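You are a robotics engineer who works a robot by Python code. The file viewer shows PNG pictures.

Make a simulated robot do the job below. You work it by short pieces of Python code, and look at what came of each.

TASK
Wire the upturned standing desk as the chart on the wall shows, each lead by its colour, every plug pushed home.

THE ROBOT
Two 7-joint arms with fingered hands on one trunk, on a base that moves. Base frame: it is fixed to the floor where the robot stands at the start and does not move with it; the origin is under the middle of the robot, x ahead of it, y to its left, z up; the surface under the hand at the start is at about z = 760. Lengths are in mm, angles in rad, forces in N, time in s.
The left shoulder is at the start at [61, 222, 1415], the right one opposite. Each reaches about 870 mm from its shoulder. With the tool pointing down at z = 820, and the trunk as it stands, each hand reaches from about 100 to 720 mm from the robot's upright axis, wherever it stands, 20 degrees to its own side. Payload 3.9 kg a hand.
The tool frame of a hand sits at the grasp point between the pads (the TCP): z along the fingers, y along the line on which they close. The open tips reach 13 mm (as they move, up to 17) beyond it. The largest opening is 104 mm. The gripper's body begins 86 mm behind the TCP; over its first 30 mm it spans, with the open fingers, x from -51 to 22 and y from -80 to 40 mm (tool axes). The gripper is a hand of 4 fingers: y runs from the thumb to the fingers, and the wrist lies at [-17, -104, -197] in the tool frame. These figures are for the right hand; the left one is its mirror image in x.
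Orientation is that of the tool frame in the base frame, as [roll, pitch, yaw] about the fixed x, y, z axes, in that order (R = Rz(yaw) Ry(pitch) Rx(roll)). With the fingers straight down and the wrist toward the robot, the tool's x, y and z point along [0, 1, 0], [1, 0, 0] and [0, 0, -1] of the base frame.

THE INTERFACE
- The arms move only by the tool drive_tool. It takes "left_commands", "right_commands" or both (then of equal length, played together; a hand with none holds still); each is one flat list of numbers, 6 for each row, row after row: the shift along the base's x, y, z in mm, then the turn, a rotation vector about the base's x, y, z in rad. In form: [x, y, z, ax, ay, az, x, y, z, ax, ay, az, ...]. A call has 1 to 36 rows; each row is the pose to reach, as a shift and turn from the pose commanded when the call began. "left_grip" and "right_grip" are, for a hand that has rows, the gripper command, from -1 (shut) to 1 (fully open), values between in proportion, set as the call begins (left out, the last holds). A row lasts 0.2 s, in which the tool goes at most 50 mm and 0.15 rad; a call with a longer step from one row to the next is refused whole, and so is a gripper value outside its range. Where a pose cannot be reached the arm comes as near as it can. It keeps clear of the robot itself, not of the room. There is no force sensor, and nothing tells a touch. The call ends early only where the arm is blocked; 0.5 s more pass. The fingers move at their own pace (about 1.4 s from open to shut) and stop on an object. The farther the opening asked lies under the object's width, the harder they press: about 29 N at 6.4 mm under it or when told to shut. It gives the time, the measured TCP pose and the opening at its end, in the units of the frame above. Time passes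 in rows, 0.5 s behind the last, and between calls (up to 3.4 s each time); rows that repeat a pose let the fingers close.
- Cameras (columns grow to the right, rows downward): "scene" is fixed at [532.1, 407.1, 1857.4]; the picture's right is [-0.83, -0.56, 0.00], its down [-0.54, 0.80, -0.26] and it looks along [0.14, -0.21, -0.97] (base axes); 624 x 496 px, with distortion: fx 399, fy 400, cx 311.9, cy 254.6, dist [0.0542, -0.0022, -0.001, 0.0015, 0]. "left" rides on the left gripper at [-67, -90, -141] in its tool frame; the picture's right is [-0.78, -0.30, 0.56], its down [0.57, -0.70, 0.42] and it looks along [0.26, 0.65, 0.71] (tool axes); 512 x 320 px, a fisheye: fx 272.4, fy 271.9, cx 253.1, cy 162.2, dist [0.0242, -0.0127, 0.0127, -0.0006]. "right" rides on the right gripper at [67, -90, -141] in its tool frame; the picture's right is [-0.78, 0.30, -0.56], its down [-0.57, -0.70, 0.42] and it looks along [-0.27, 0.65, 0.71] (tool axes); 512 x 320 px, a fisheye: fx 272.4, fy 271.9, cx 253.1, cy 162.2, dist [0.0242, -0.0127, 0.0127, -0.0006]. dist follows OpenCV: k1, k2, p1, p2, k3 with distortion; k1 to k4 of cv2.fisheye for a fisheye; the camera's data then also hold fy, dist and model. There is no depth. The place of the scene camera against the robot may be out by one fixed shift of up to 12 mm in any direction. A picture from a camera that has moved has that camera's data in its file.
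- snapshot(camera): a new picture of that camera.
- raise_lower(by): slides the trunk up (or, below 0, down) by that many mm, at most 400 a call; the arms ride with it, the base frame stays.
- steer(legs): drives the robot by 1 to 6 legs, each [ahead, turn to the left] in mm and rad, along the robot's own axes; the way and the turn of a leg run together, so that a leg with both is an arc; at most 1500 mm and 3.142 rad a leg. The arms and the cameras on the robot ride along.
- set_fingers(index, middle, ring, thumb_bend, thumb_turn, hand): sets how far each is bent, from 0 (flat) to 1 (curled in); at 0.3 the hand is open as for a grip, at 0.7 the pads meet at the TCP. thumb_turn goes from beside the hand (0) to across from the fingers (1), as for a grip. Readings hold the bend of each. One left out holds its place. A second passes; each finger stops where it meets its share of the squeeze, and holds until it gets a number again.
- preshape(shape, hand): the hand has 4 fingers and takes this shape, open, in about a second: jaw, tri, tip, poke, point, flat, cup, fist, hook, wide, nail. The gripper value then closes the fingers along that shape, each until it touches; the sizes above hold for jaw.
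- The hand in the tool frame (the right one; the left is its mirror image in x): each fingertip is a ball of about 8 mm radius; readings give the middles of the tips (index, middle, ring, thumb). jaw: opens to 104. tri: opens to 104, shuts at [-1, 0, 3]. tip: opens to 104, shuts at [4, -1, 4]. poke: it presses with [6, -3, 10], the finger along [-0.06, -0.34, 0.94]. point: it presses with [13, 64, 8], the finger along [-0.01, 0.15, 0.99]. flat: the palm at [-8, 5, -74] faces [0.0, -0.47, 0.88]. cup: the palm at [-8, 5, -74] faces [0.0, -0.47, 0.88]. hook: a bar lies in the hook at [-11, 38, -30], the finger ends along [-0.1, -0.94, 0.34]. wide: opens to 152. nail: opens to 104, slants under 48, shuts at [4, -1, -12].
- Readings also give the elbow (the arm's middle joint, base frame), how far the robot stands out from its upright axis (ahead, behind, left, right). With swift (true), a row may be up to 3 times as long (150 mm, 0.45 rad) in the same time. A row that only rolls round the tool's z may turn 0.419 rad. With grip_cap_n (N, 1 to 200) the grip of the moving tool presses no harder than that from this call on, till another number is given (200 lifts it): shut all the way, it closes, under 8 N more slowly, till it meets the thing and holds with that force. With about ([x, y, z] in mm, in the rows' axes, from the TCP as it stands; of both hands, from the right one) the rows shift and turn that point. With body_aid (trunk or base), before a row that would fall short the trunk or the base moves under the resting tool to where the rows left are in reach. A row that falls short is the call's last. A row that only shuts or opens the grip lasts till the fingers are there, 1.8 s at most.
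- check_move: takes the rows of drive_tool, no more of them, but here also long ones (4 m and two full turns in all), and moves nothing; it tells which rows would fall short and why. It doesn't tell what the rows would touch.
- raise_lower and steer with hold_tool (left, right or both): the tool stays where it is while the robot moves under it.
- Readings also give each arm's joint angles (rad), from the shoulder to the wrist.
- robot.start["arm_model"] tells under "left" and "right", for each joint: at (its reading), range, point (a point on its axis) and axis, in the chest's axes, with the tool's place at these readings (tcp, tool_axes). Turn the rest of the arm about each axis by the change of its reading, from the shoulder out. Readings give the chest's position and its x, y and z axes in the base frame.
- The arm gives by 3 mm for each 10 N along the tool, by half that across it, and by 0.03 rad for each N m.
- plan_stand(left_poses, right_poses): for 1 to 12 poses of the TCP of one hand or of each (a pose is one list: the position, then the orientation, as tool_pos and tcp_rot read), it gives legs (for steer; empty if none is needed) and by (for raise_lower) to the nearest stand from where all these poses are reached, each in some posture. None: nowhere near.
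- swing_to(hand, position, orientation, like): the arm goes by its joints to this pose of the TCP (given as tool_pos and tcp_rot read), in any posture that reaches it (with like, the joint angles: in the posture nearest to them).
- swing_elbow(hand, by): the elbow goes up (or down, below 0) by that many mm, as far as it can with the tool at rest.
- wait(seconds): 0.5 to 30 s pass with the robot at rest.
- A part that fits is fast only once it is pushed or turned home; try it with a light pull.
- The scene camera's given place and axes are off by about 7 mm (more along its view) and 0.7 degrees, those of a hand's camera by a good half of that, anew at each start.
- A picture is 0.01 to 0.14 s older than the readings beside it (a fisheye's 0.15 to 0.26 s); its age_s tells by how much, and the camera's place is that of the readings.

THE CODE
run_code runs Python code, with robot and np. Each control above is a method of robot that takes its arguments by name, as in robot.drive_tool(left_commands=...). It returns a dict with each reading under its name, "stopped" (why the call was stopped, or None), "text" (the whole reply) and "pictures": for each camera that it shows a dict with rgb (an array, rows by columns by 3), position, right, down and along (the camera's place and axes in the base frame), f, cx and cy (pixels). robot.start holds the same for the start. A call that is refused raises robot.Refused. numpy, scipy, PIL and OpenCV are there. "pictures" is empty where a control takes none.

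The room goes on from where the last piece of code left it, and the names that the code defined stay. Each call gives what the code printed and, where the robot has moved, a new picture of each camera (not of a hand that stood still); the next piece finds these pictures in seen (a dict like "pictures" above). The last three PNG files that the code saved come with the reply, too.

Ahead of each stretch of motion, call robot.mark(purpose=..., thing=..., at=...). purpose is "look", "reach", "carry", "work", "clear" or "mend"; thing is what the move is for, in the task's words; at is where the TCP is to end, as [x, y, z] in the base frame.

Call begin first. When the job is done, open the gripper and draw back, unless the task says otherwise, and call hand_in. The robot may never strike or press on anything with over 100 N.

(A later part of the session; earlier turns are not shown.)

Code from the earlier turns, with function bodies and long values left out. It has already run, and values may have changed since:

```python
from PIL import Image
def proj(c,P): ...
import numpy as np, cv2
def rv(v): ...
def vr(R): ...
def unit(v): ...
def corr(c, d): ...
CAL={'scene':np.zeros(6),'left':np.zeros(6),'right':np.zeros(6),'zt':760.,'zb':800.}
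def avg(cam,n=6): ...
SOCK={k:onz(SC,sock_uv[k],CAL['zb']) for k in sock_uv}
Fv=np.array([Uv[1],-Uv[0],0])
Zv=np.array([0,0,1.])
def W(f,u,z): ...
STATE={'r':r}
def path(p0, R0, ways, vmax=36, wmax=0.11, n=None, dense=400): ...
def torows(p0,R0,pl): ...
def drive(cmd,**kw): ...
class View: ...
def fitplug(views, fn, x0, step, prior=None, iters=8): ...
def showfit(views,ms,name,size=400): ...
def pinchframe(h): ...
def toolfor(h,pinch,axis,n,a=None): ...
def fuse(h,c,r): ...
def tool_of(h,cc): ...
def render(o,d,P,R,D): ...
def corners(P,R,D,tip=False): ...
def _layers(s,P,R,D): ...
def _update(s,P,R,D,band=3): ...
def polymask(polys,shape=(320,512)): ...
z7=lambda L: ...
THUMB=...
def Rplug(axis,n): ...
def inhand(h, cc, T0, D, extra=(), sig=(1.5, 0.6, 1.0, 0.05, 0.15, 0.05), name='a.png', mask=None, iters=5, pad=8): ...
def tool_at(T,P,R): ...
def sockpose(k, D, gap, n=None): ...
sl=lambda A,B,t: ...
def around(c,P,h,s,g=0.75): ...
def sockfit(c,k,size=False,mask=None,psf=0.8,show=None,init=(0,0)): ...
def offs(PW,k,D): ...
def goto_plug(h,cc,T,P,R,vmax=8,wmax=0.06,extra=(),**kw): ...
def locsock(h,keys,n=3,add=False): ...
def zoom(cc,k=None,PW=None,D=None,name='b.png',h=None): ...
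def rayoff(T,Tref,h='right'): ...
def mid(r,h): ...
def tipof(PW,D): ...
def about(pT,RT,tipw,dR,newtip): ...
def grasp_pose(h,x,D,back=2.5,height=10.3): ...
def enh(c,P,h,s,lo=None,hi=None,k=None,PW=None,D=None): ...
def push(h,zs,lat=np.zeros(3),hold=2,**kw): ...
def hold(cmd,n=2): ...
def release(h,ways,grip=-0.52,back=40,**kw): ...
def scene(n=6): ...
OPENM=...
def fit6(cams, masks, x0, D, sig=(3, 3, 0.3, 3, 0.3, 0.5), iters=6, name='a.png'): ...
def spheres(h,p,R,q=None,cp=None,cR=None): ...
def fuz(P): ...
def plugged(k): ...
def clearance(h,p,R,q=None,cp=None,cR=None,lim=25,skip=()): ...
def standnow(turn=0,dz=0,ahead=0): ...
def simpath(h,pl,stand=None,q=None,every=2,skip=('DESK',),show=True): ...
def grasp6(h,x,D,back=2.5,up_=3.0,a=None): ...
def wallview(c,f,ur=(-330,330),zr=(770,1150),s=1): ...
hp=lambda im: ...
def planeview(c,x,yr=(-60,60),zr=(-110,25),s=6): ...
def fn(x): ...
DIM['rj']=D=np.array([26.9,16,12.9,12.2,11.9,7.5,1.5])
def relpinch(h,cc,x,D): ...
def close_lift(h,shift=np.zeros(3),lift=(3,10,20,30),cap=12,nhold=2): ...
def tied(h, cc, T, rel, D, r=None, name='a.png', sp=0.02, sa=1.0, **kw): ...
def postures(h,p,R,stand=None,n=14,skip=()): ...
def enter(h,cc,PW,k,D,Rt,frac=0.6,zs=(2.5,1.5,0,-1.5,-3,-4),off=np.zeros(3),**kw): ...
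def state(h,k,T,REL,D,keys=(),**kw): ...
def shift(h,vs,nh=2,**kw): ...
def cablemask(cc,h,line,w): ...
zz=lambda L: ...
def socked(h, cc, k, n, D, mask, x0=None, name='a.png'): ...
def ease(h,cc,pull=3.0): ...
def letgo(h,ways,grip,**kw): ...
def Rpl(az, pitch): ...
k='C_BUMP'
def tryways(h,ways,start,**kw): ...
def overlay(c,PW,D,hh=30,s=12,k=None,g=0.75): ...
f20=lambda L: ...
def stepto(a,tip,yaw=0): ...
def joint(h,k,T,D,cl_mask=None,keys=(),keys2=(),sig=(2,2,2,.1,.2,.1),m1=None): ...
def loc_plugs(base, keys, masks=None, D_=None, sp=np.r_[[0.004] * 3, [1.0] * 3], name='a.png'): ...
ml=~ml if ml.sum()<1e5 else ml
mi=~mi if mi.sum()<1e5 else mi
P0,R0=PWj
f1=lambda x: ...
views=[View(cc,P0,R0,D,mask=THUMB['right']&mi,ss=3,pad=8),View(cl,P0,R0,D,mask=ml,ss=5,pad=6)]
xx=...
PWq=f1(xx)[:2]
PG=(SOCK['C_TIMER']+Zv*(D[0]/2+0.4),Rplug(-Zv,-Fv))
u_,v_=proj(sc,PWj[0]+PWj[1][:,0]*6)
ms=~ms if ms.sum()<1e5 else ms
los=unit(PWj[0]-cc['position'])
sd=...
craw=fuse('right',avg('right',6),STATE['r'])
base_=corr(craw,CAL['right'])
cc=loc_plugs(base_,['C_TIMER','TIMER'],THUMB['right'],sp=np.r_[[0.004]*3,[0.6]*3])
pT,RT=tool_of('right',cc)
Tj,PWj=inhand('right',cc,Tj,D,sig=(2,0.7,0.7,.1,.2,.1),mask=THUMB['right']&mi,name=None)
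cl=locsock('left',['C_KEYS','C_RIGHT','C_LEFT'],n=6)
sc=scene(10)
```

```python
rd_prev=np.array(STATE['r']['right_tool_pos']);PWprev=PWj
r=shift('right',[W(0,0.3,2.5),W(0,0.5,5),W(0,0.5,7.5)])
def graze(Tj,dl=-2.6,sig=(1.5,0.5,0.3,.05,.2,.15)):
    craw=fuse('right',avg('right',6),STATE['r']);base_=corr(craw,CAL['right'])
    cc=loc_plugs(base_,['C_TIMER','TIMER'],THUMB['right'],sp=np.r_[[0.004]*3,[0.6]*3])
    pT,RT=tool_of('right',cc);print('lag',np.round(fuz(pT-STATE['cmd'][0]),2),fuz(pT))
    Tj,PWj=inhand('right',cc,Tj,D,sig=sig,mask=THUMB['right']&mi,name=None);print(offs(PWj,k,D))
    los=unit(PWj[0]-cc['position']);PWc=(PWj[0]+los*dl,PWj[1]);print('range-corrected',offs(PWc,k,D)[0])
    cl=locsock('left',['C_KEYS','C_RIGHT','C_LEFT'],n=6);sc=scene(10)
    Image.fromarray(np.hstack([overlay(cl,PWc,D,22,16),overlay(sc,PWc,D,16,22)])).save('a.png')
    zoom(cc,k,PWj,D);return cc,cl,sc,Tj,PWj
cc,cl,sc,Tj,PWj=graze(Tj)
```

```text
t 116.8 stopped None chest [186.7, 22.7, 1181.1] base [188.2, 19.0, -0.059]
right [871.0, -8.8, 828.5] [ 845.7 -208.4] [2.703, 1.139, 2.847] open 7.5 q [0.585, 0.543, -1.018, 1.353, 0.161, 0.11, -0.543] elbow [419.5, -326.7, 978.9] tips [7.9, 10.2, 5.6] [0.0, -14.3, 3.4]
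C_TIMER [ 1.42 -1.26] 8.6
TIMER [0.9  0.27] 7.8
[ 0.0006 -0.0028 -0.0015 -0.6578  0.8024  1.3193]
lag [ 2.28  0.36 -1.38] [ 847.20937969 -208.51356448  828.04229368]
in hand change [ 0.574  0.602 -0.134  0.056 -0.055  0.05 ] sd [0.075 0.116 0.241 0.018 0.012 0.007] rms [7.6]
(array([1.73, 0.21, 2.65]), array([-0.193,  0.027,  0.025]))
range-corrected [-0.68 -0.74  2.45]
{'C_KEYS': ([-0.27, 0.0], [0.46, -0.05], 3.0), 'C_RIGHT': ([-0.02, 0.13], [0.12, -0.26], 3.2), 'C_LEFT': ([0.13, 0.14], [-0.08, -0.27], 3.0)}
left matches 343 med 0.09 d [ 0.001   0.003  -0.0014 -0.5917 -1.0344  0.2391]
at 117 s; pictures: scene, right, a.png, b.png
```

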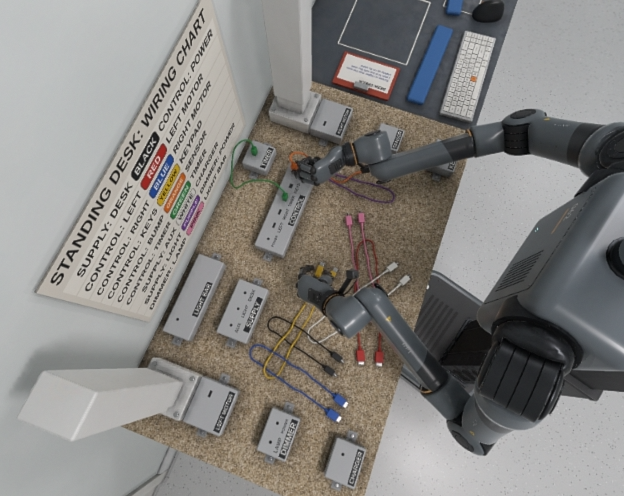

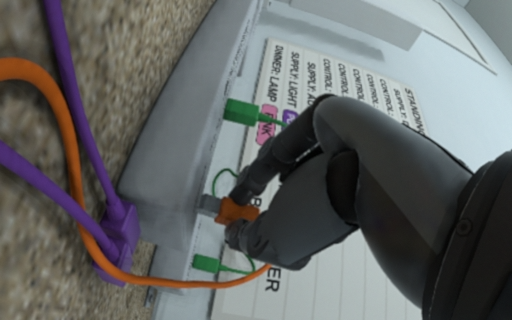

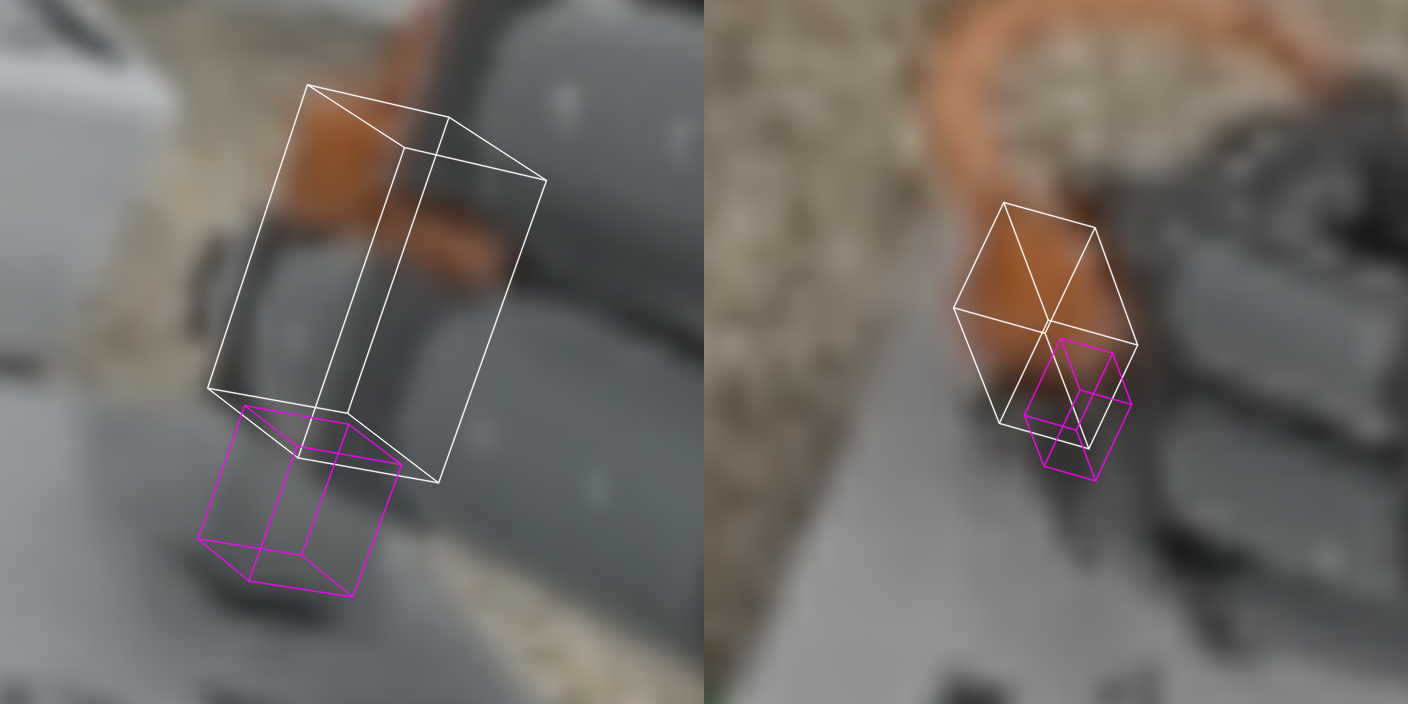

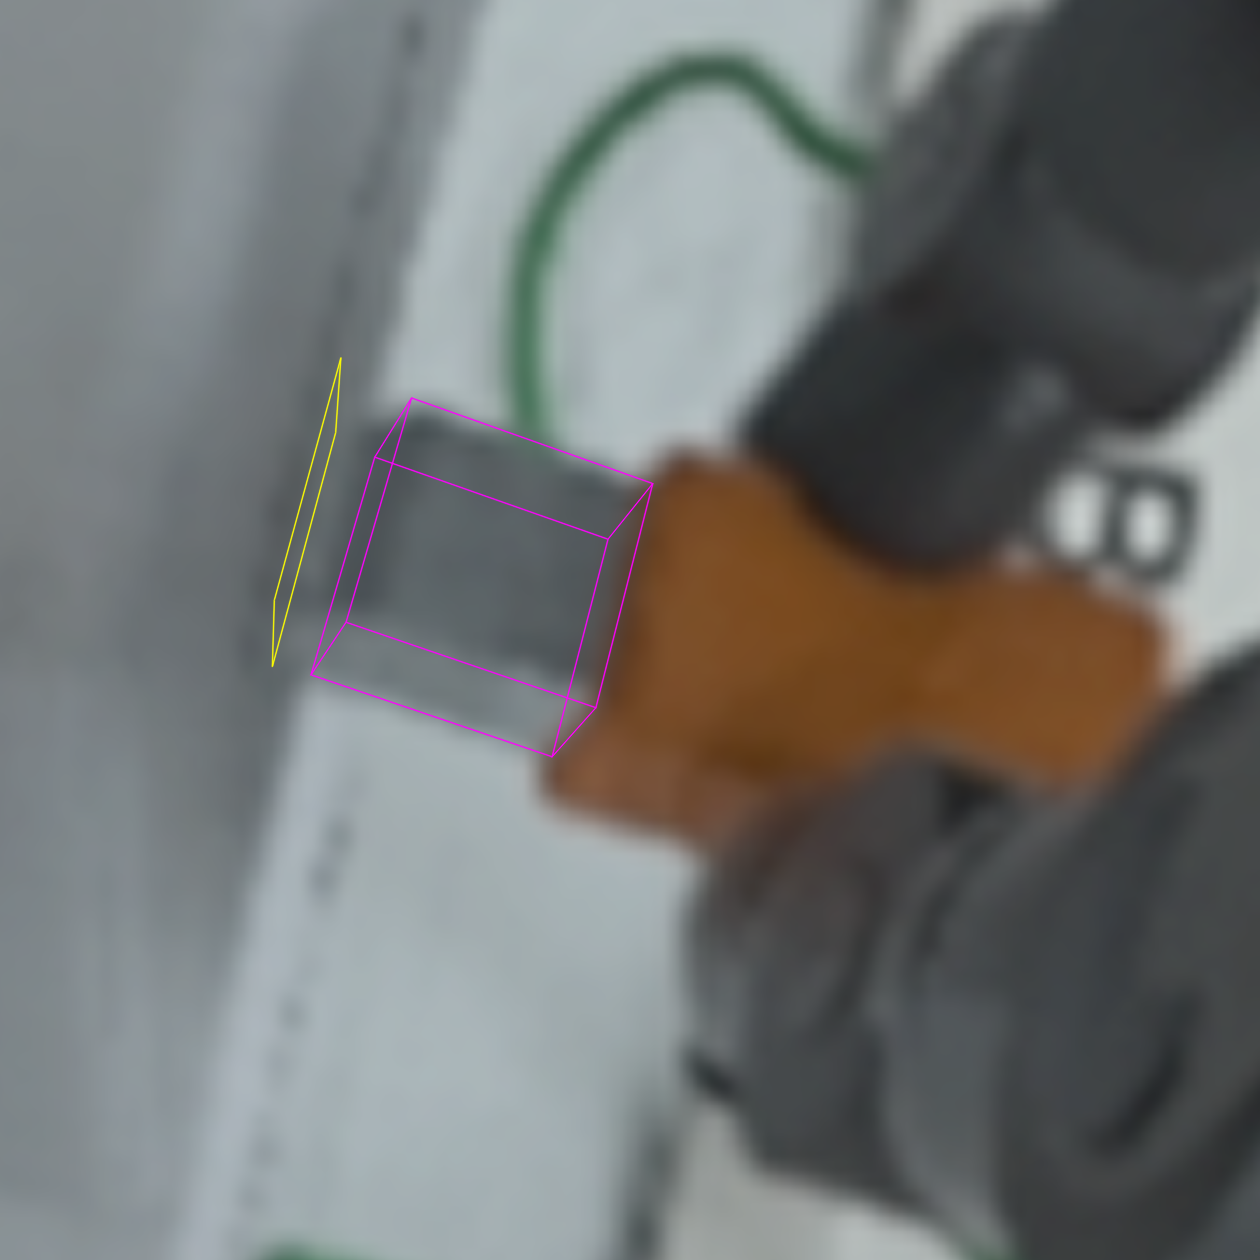

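```python
los=unit(PWj[0]-cc['position']);PWc=(PWj[0]-los*2.6,PWj[1])
cl=locsock('left',['C_KEYS','C_RIGHT','C_LEFT'],n=16)
Image.fromarray(np.hstack([enh(cl,SOCK[k]+Zv*4,14,26,lo=40,hi=150),enh(cl,SOCK[k]+Zv*4,14,26,lo=40,hi=150,k=k,PW=PWc,D=D)])).save('a.png')
Image.fromarray(np.hstack([enh(cl,SOCK['C_KEYS']+Zv*4,14,26,lo=40,hi=170,k='C_KEYS')])).save('b.png')
```

```text
{'C_KEYS': ([-0.27, 0.0], [0.47, -0.06], 3.0), 'C_RIGHT': ([-0.01, 0.13], [0.11, -0.26], 3.2), 'C_LEFT': ([0.13, 0.14], [-0.07, -0.27], 3.0)}
left matches 342 med 0.09 d [ 0.001   0.003  -0.0015 -0.594  -1.0273  0.2374]
at 117 s; pictures: a.png, b.png
```

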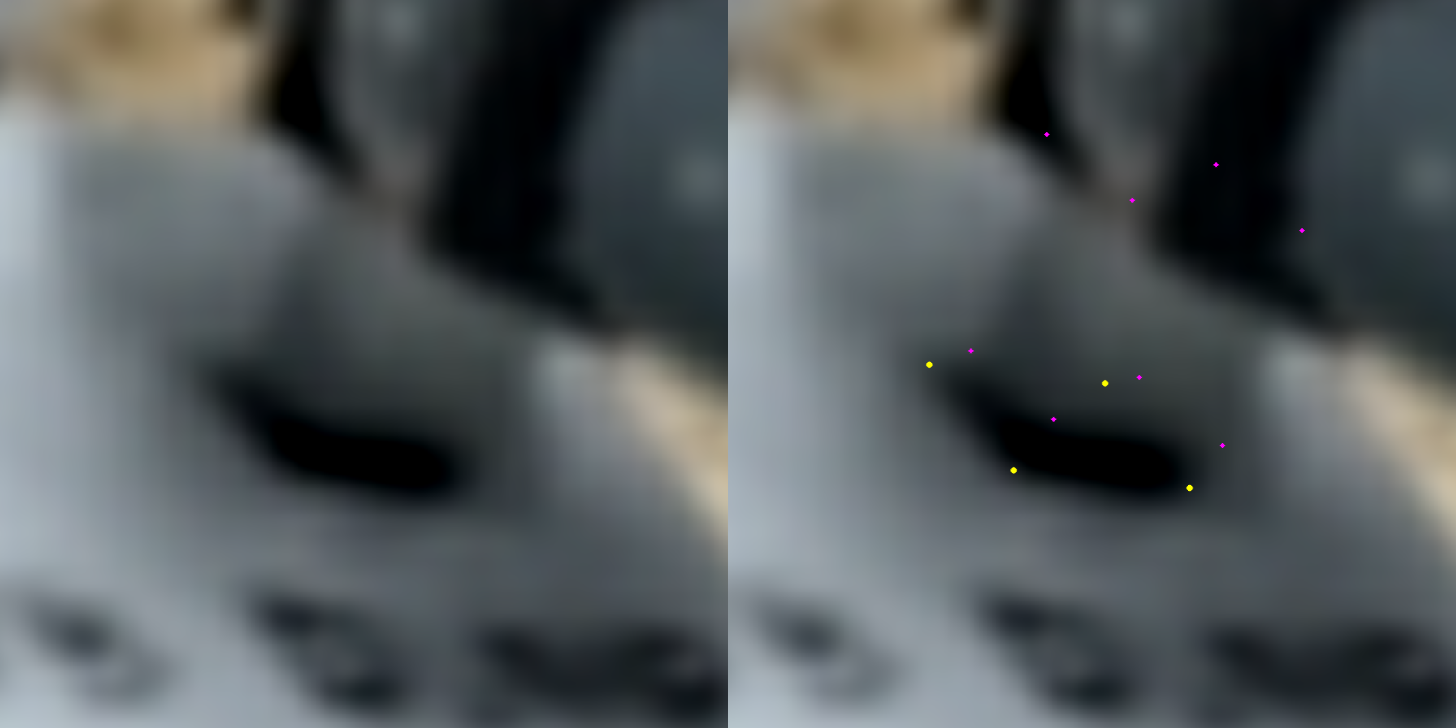

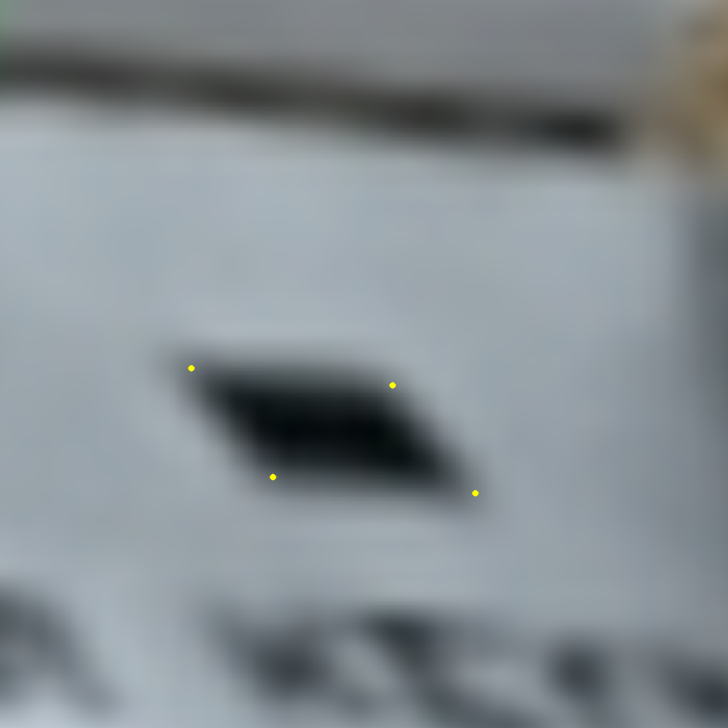

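```python
r=shift('right',[W(0.2,0.8,-1.5),W(0.2,0.8,-3),W(0.2,0.8,-4.5),W(0.2,0.8,-6),W(0,0.8,-7.5)])
cc,cl,sc,Tj,PWj=graze(Tj)
```

```text
t 118.6 stopped None chest [187.8, 21.2, 1184.0] base [188.2, 19.0, -0.057]
right [869.6, -8.8, 825.8] [ 844.4 -208.1] [2.69, 1.143, 2.84] open 8.3 q [0.579, 0.529, -1.014, 1.333, 0.157, 0.124, -0.553] elbow [419.4, -321.8, 977.4] tips [7.9, 8.9, 4.7] [-0.7, -13.8, 1.8]
C_TIMER [ 1.67 -1.07] 7.9
TIMER [1.18 0.77] 8.6
[ 0.0017 -0.0035 -0.0011 -0.7434  0.8251  1.4875]
lag [1.83 0.63 2.13] [ 846.75954144 -207.44142703  824.05121085]
in hand change [-1.306 -0.557 -0.195  0.016  0.059  0.003] sd [0.08  0.125 0.219 0.019 0.012 0.007] rms [7.0]
(array([ 3.35,  1.76, -0.32]), array([-0.131,  0.024,  0.039]))
range-corrected [ 0.95  0.8  -0.55]
{'C_KEYS': ([-0.34, -0.05], [0.51, 0.06], 2.9), 'C_RIGHT': ([-0.09, 0.12], [0.21, -0.25], 3.5), 'C_LEFT': ([0.09, 0.14], [-0.04, -0.26], 2.8)}
left matches 344 med 0.09 d [ 0.0005  0.0023 -0.0013 -0.5898 -0.0663  0.8393]
at 119 s; pictures: scene, right, a.png, b.png
```

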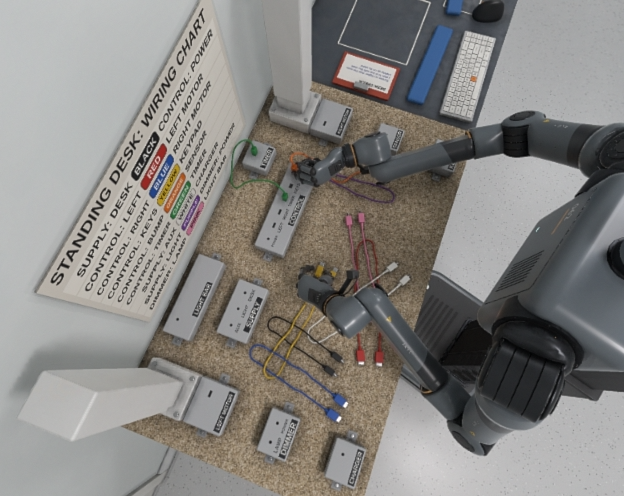

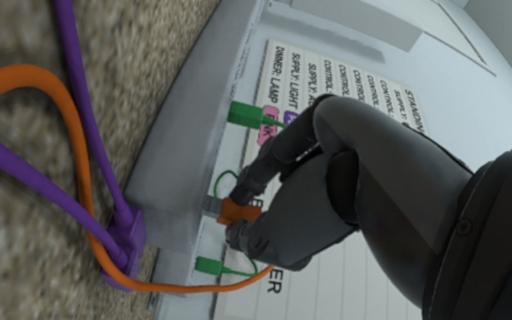

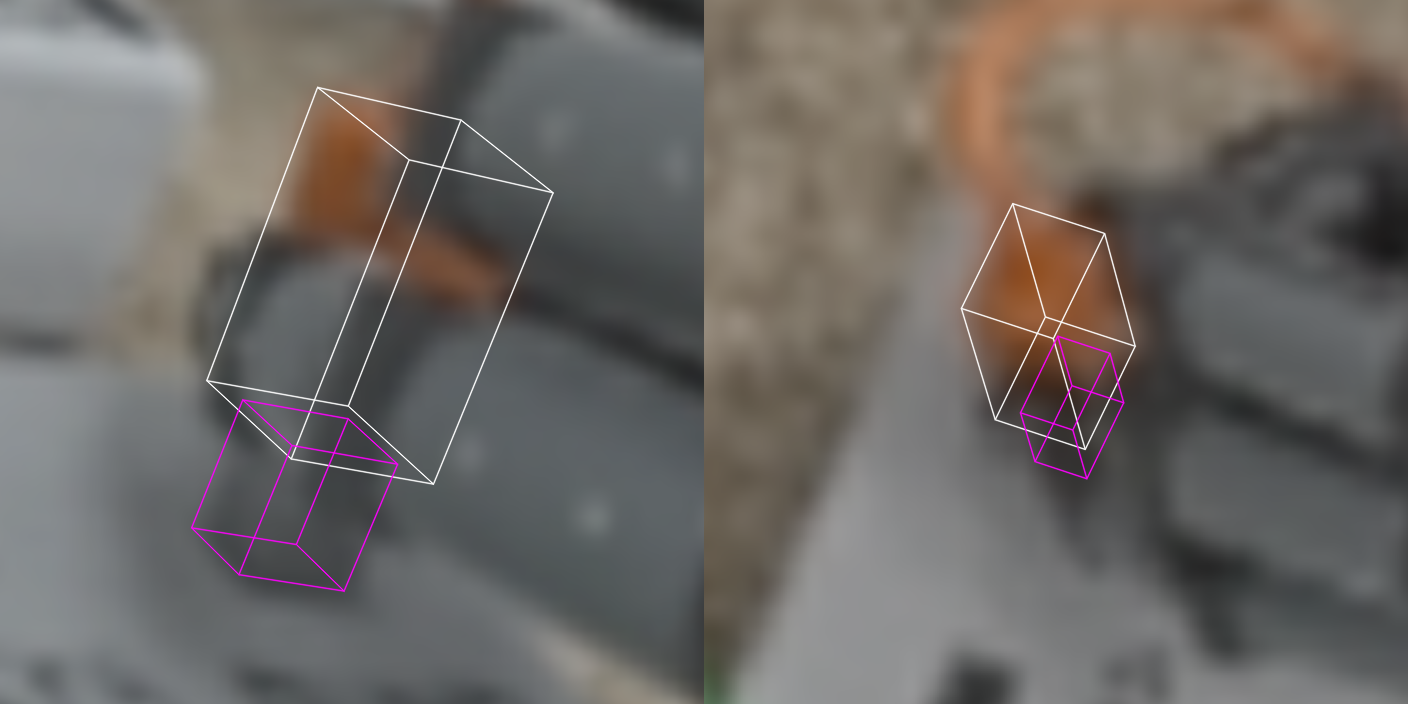

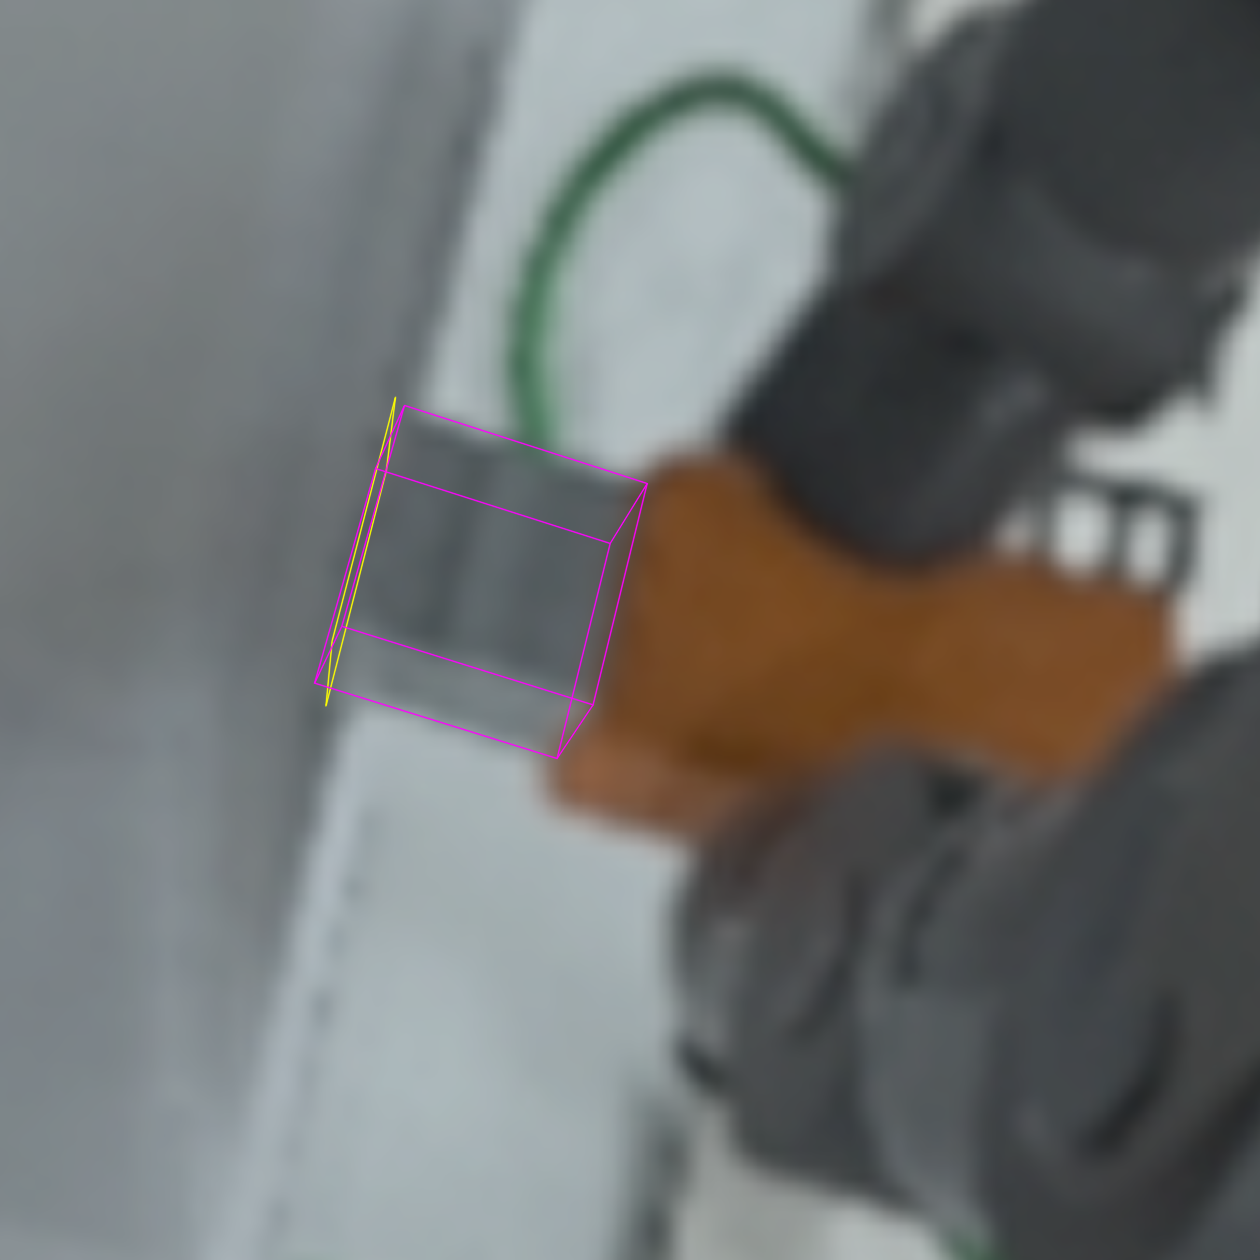

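```python
r=shift('right',[W(-1.2,-0.2,0),W(-2.4,-0.4,-0.3),W(-3.4,-0.5,-0.8),W(-3.6,-0.5,-1.5)])
cc,cl,sc,Tj,PWj=graze(Tj,dl=-3.6)
```

```text
t 119.9 stopped None chest [188.2, 21.4, 1184.0] base [188.2, 19.0, -0.057]
right [866.0, -7.8, 822.7] [ 841.1 -206.3] [2.691, 1.14, 2.841] open 7.2 q [0.565, 0.532, -1.009, 1.347, 0.15, 0.12, -0.557] elbow [416.8, -326.2, 971.1] tips [7.7, 10.3, 4.4] [-1.4, -13.0, 2.0]
C_TIMER [ 1.14 -1.74] 8.0
TIMER [ 0.75 -0.21] 8.3
[-0.0007 -0.0022 -0.0006 -0.5528  0.9827  1.354 ]
lag [2.11 1.77 2.02] [ 843.44247374 -206.79618817  822.44532806]
in hand change [-0.356 -0.398 -0.255 -0.033  0.121  0.019] sd [0.058 0.141 0.228 0.019 0.01  0.006] rms [7.2]
(array([ 3.44,  2.25, -1.82]), array([-0.01 ,  0.004,  0.009]))
range-corrected [ 0.12  0.92 -2.14]
{'C_KEYS': ([-0.25, -0.02], [0.41, -0.01], 2.9), 'C_RIGHT': ([-0.04, 0.13], [0.15, -0.26], 2.9), 'C_LEFT': ([0.07, 0.13], [-0.01, -0.25], 2.9)}
left matches 332 med 0.09 d [ 0.0004  0.0021 -0.0014 -0.4442 -0.0777  0.7083]
at 120 s; pictures: scene, right, a.png, b.png
```

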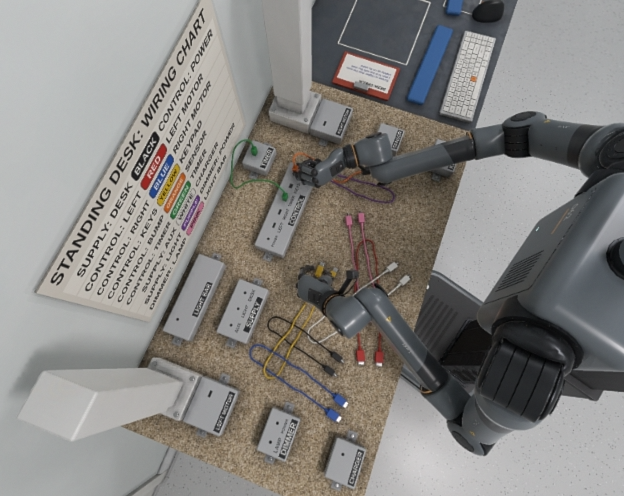

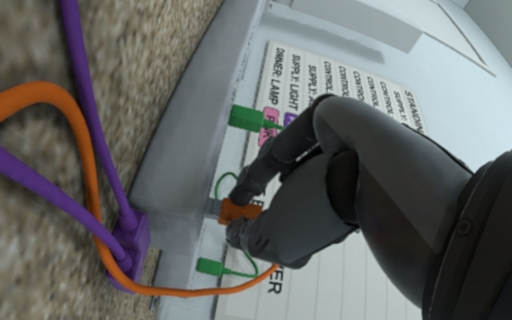

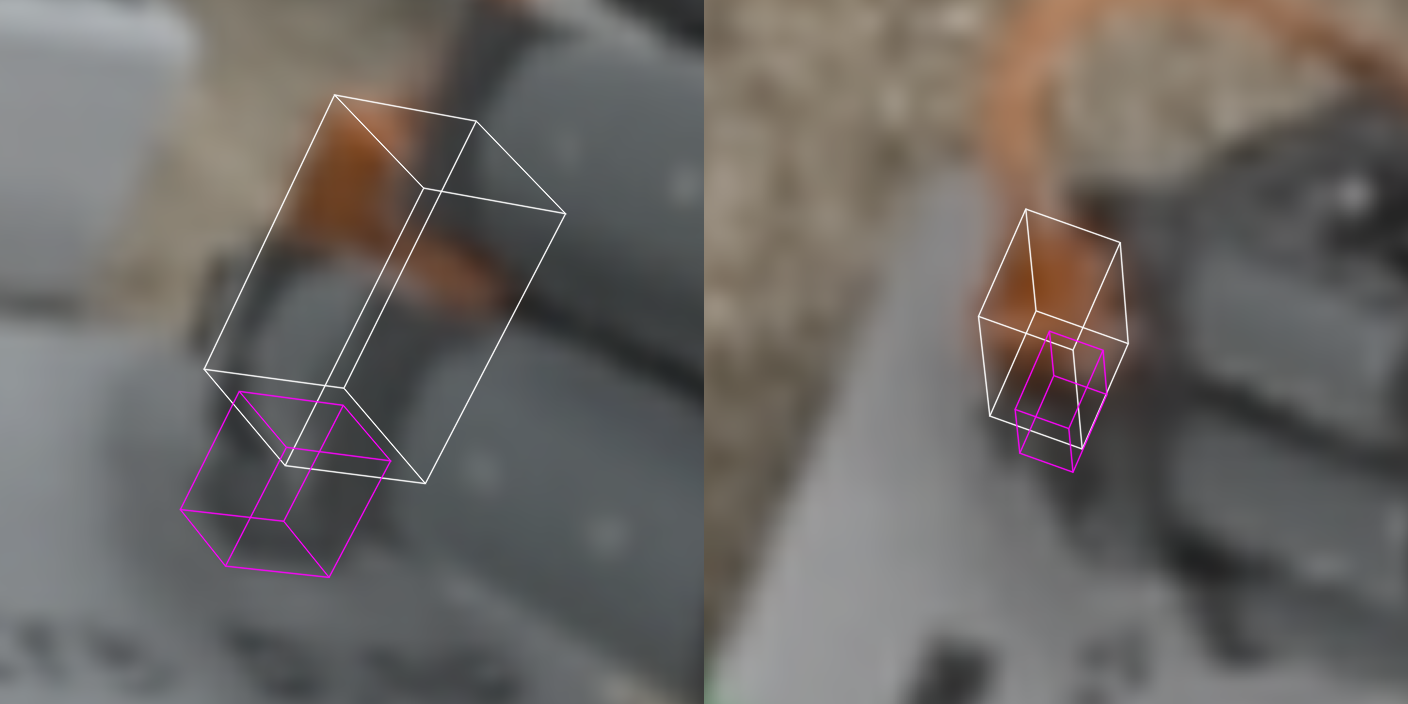

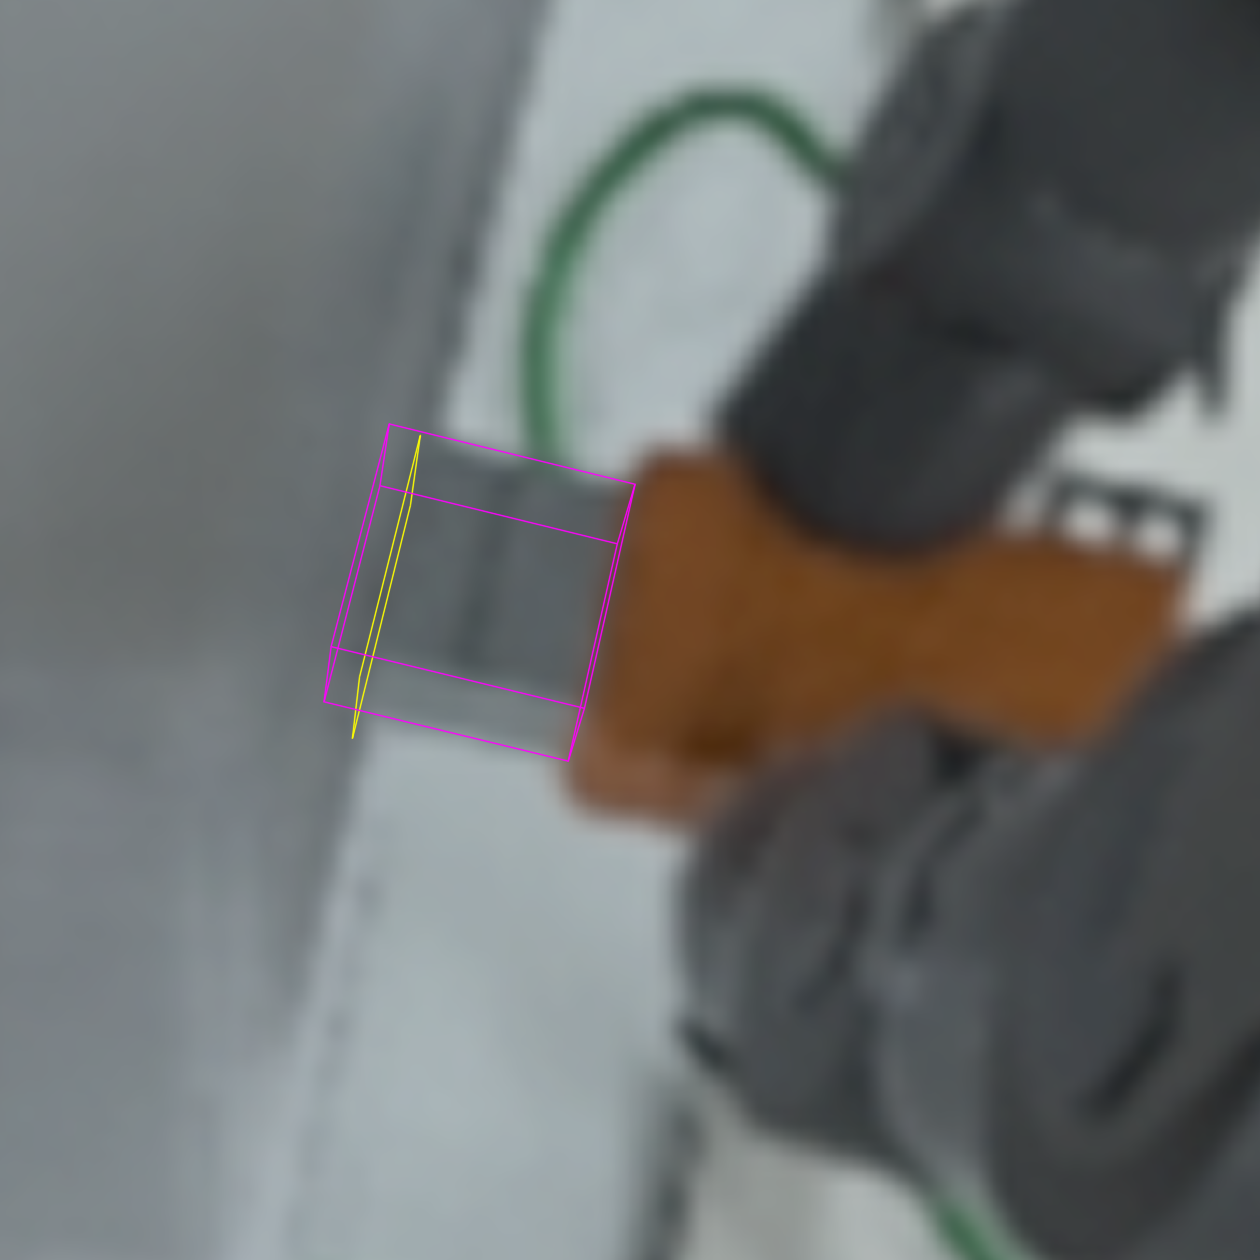

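```python
r=shift('right',[W(0,-0.3,-1.5),W(0,-0.6,-3),W(0,-0.9,-4.5),W(0,-1.0,-6),W(0,-1.0,-7)])
cc,cl,sc,Tj,PWj=graze(Tj,dl=-3.6,sig=(2.5,0.5,0.3,.05,.2,.15))
```

```text
t 121.4 stopped None chest [187.6, 21.5, 1184.0] base [188.2, 19.0, -0.057]
right [866.2, -8.4, 819.5] [ 841.2 -206.9] [2.686, 1.143, 2.836] open 7.3 q [0.56, 0.524, -1.007, 1.33, 0.15, 0.136, -0.564] elbow [417.3, -321.5, 972.9] tips [7.7, 10.3, 4.4] [-1.4, -13.0, 2.0]
C_TIMER [ 0.71 -0.66] 8.2
TIMER [0.55 0.99] 8.1
[ 0.0019 -0.0013  0.0009 -0.3691  0.6244  1.1614]
lag [1.14 2.89 4.37] [ 842.47533991 -206.67585063  817.7920982 ]
in hand change [-0.809 -0.453  0.316 -0.07   0.028  0.056] sd [0.063 0.141 0.255 0.023 0.013 0.008] rms [9.1]
(array([ 3.  ,  1.51, -5.6 ]), array([ 0.022, -0.049, -0.065]))
range-corrected [-0.32  0.16 -5.95]
{'C_KEYS': ([-0.29, -0.03], [0.47, 0.0], 3.0), 'C_RIGHT': ([-0.13, 0.13], [0.27, -0.26], 3.1), 'C_LEFT': ([0.09, 0.14], [-0.03, -0.27], 2.9)}
left matches 339 med 0.09 d [ 0.0006  0.0024 -0.0014 -0.5324 -0.0424  0.7654]
at 121 s; pictures: scene, right, a.png, b.png
```

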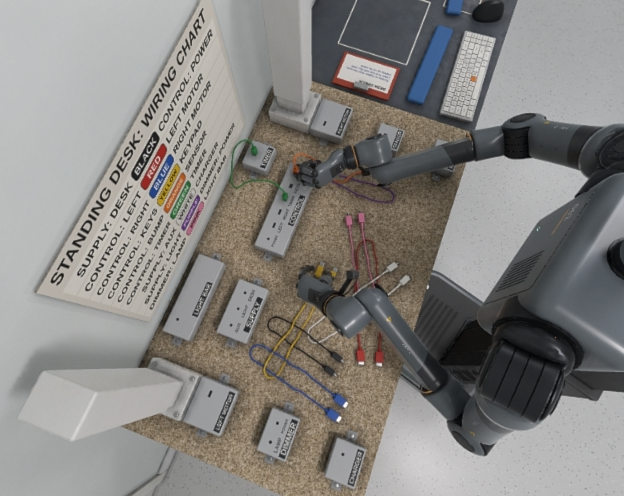

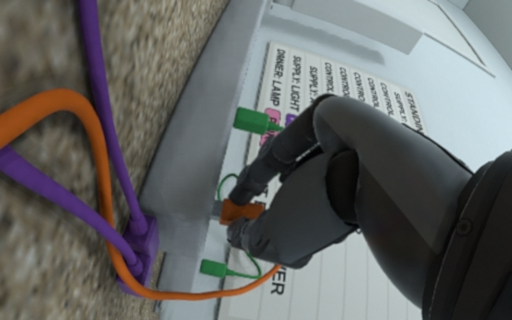

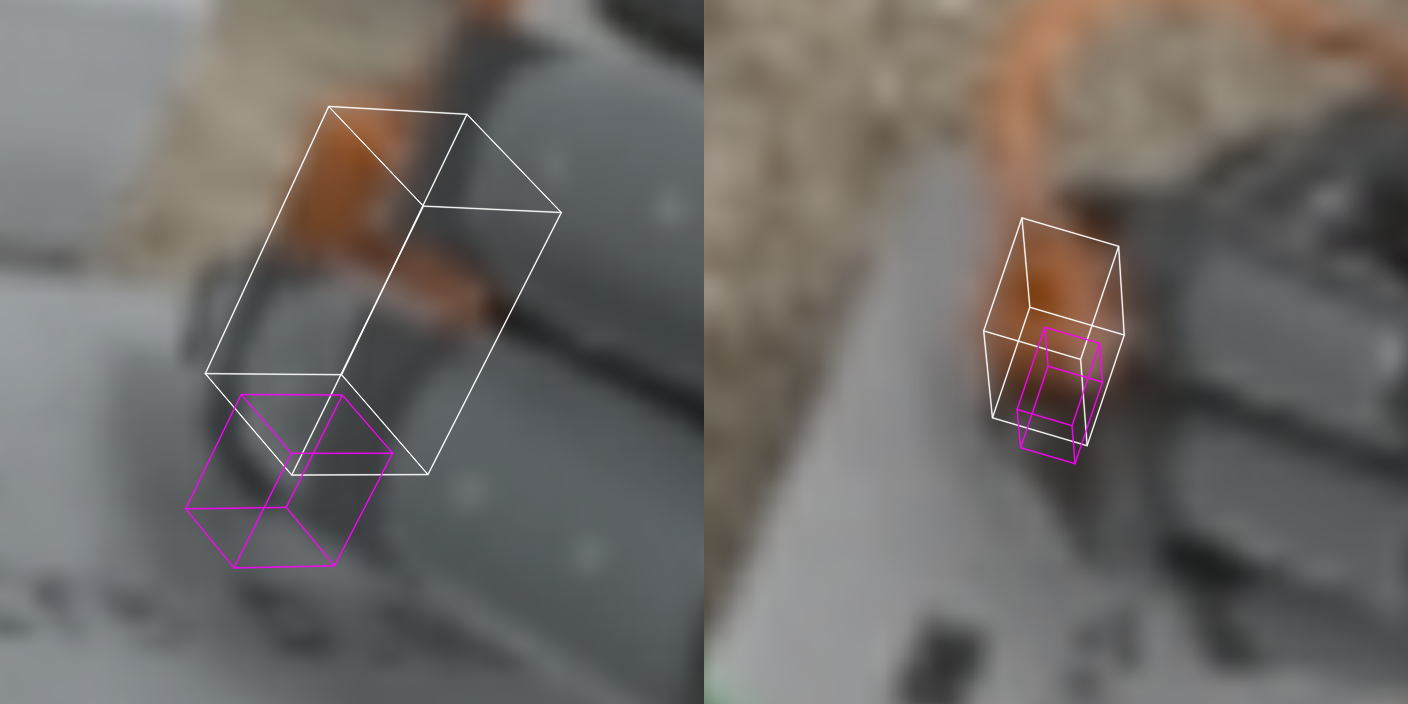

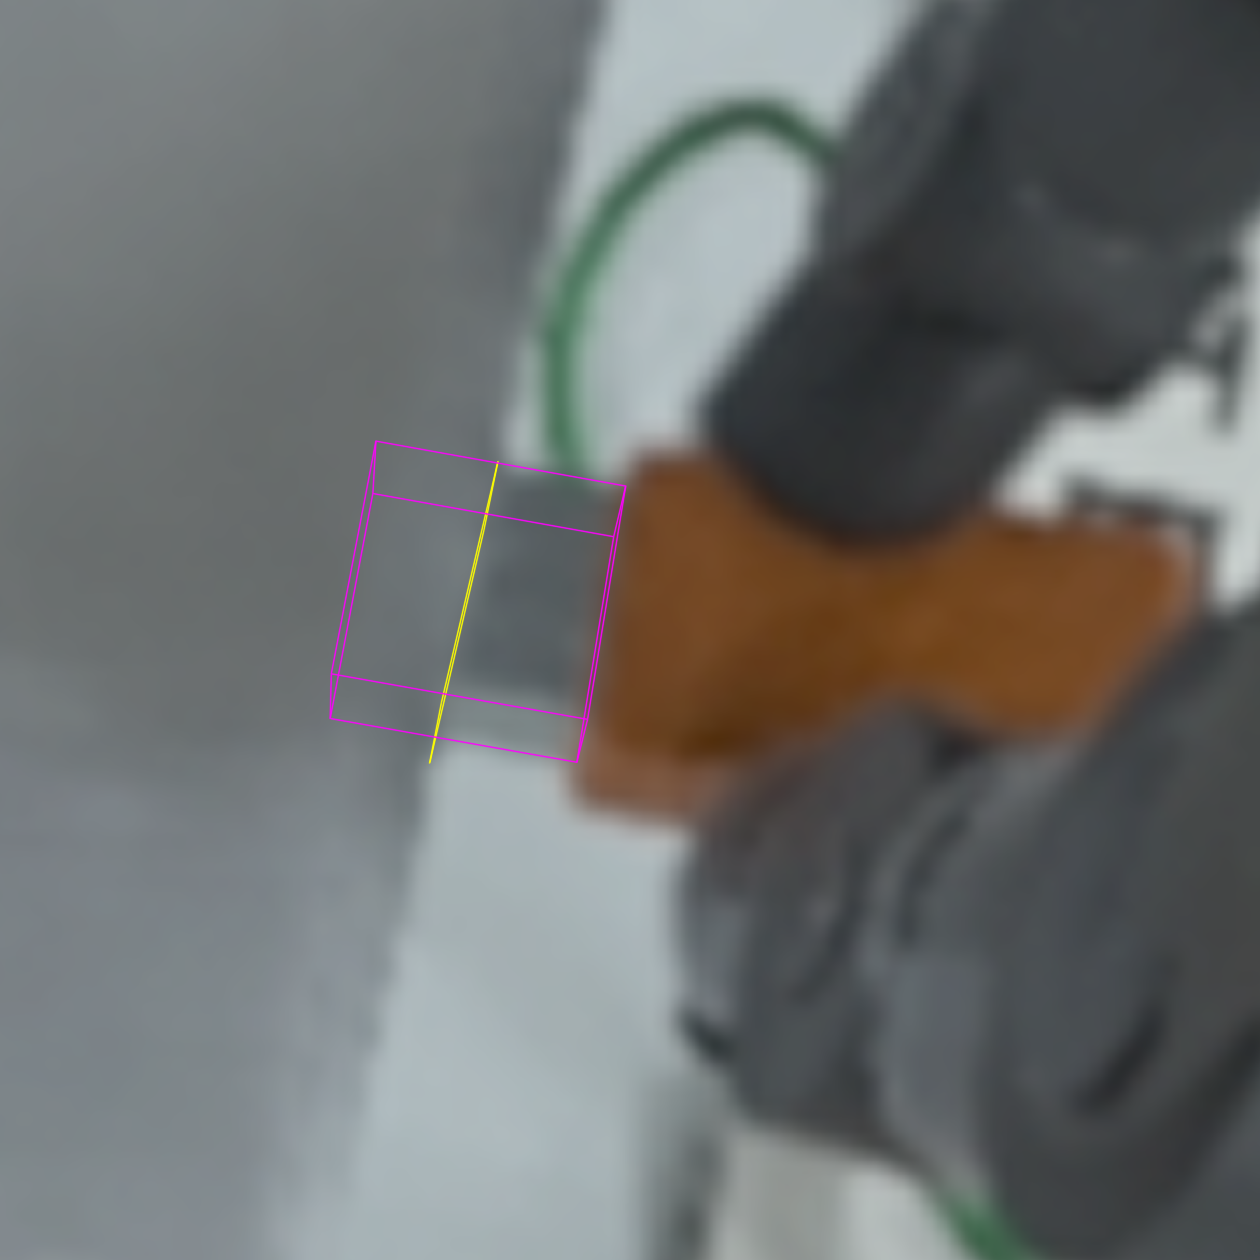

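```python
pT,RT=tool_of('right',cc);los=unit(PWj[0]-cc['position']);pT=pT-los*2.0
pin=SOCK[k]+Zv*(6.4+13.45+3.0)-Fv*0.8
pg,Rg=toolfor('right',pin,-Zv,-Fv)
print(fuz(pg-pT),fuz(vr(Rg@RT.T)))
robot.mark(purpose='mend',thing='orange plug in CONTROL: BUMP, new grip',at=[float(v) for v in pg])
lag=W(0,1.0,3.0)   # the press that is taken off first
pl=[(pT+lag*0.6,RT),(pT+lag,RT),(pT+lag,RT)]+path(pT+lag,RT,[(pg+lag*1.2,Rg)],vmax=3,wmax=0.06)
r=drive(hold({'right_commands':torows(pT,RT,pl)}),right_grip=-0.56);STATE['cmd']=(pg,Rg)
cc=locsock('right',['C_KEYS','C_RIGHT'])
xs=socked('right',cc,k,-Fv,D,OPENM['right'],x0=np.array([6.4,0,0,0,0,0.]))
pT,RT=tool_of('right',cc);pc_,Rp_=pinchframe('right');print('pinch',np.round(fuz(pT+RT@pc_-SOCK[k]),2))
Image.fromarray(around(cc,SOCK[k]+Zv*15,45,12)).save('b.png')
```

```text
[ 5.73371974 -0.29681182  5.64762348] [0.04352681 0.22698675 0.04486723]
t 123.9 stopped None chest [188.0, 22.2, 1182.0] base [188.2, 19.0, -0.057]
right [872.1, -8.1, 823.2] [ 847. -208.] [2.82, 0.917, 2.993] open 22.0 q [0.86, 0.675, -1.335, 1.349, 0.34, 0.106, -0.251] elbow [468.7, -341.5, 1043.1] tips [7.8, 19.3, 3.3] [0.2, -21.5, 3.2]
{'C_KEYS': ([-0.23, 2.64], [-1.66, 1.09], 6.0), 'C_RIGHT': ([0.07, -1.37], [0.86, -1.0], 6.9)}
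right matches 38 med 0.33 d [-0.0087  0.008  -0.0036 -3.0442 -2.2686  1.8878]
gap 5.84 rest [-0.144  0.291  0.012  0.05  -0.088] rms 13.2
pinch [ 0.81  1.4  21.16]
at 124 s; pictures: scene, right, a.png, b.png
```

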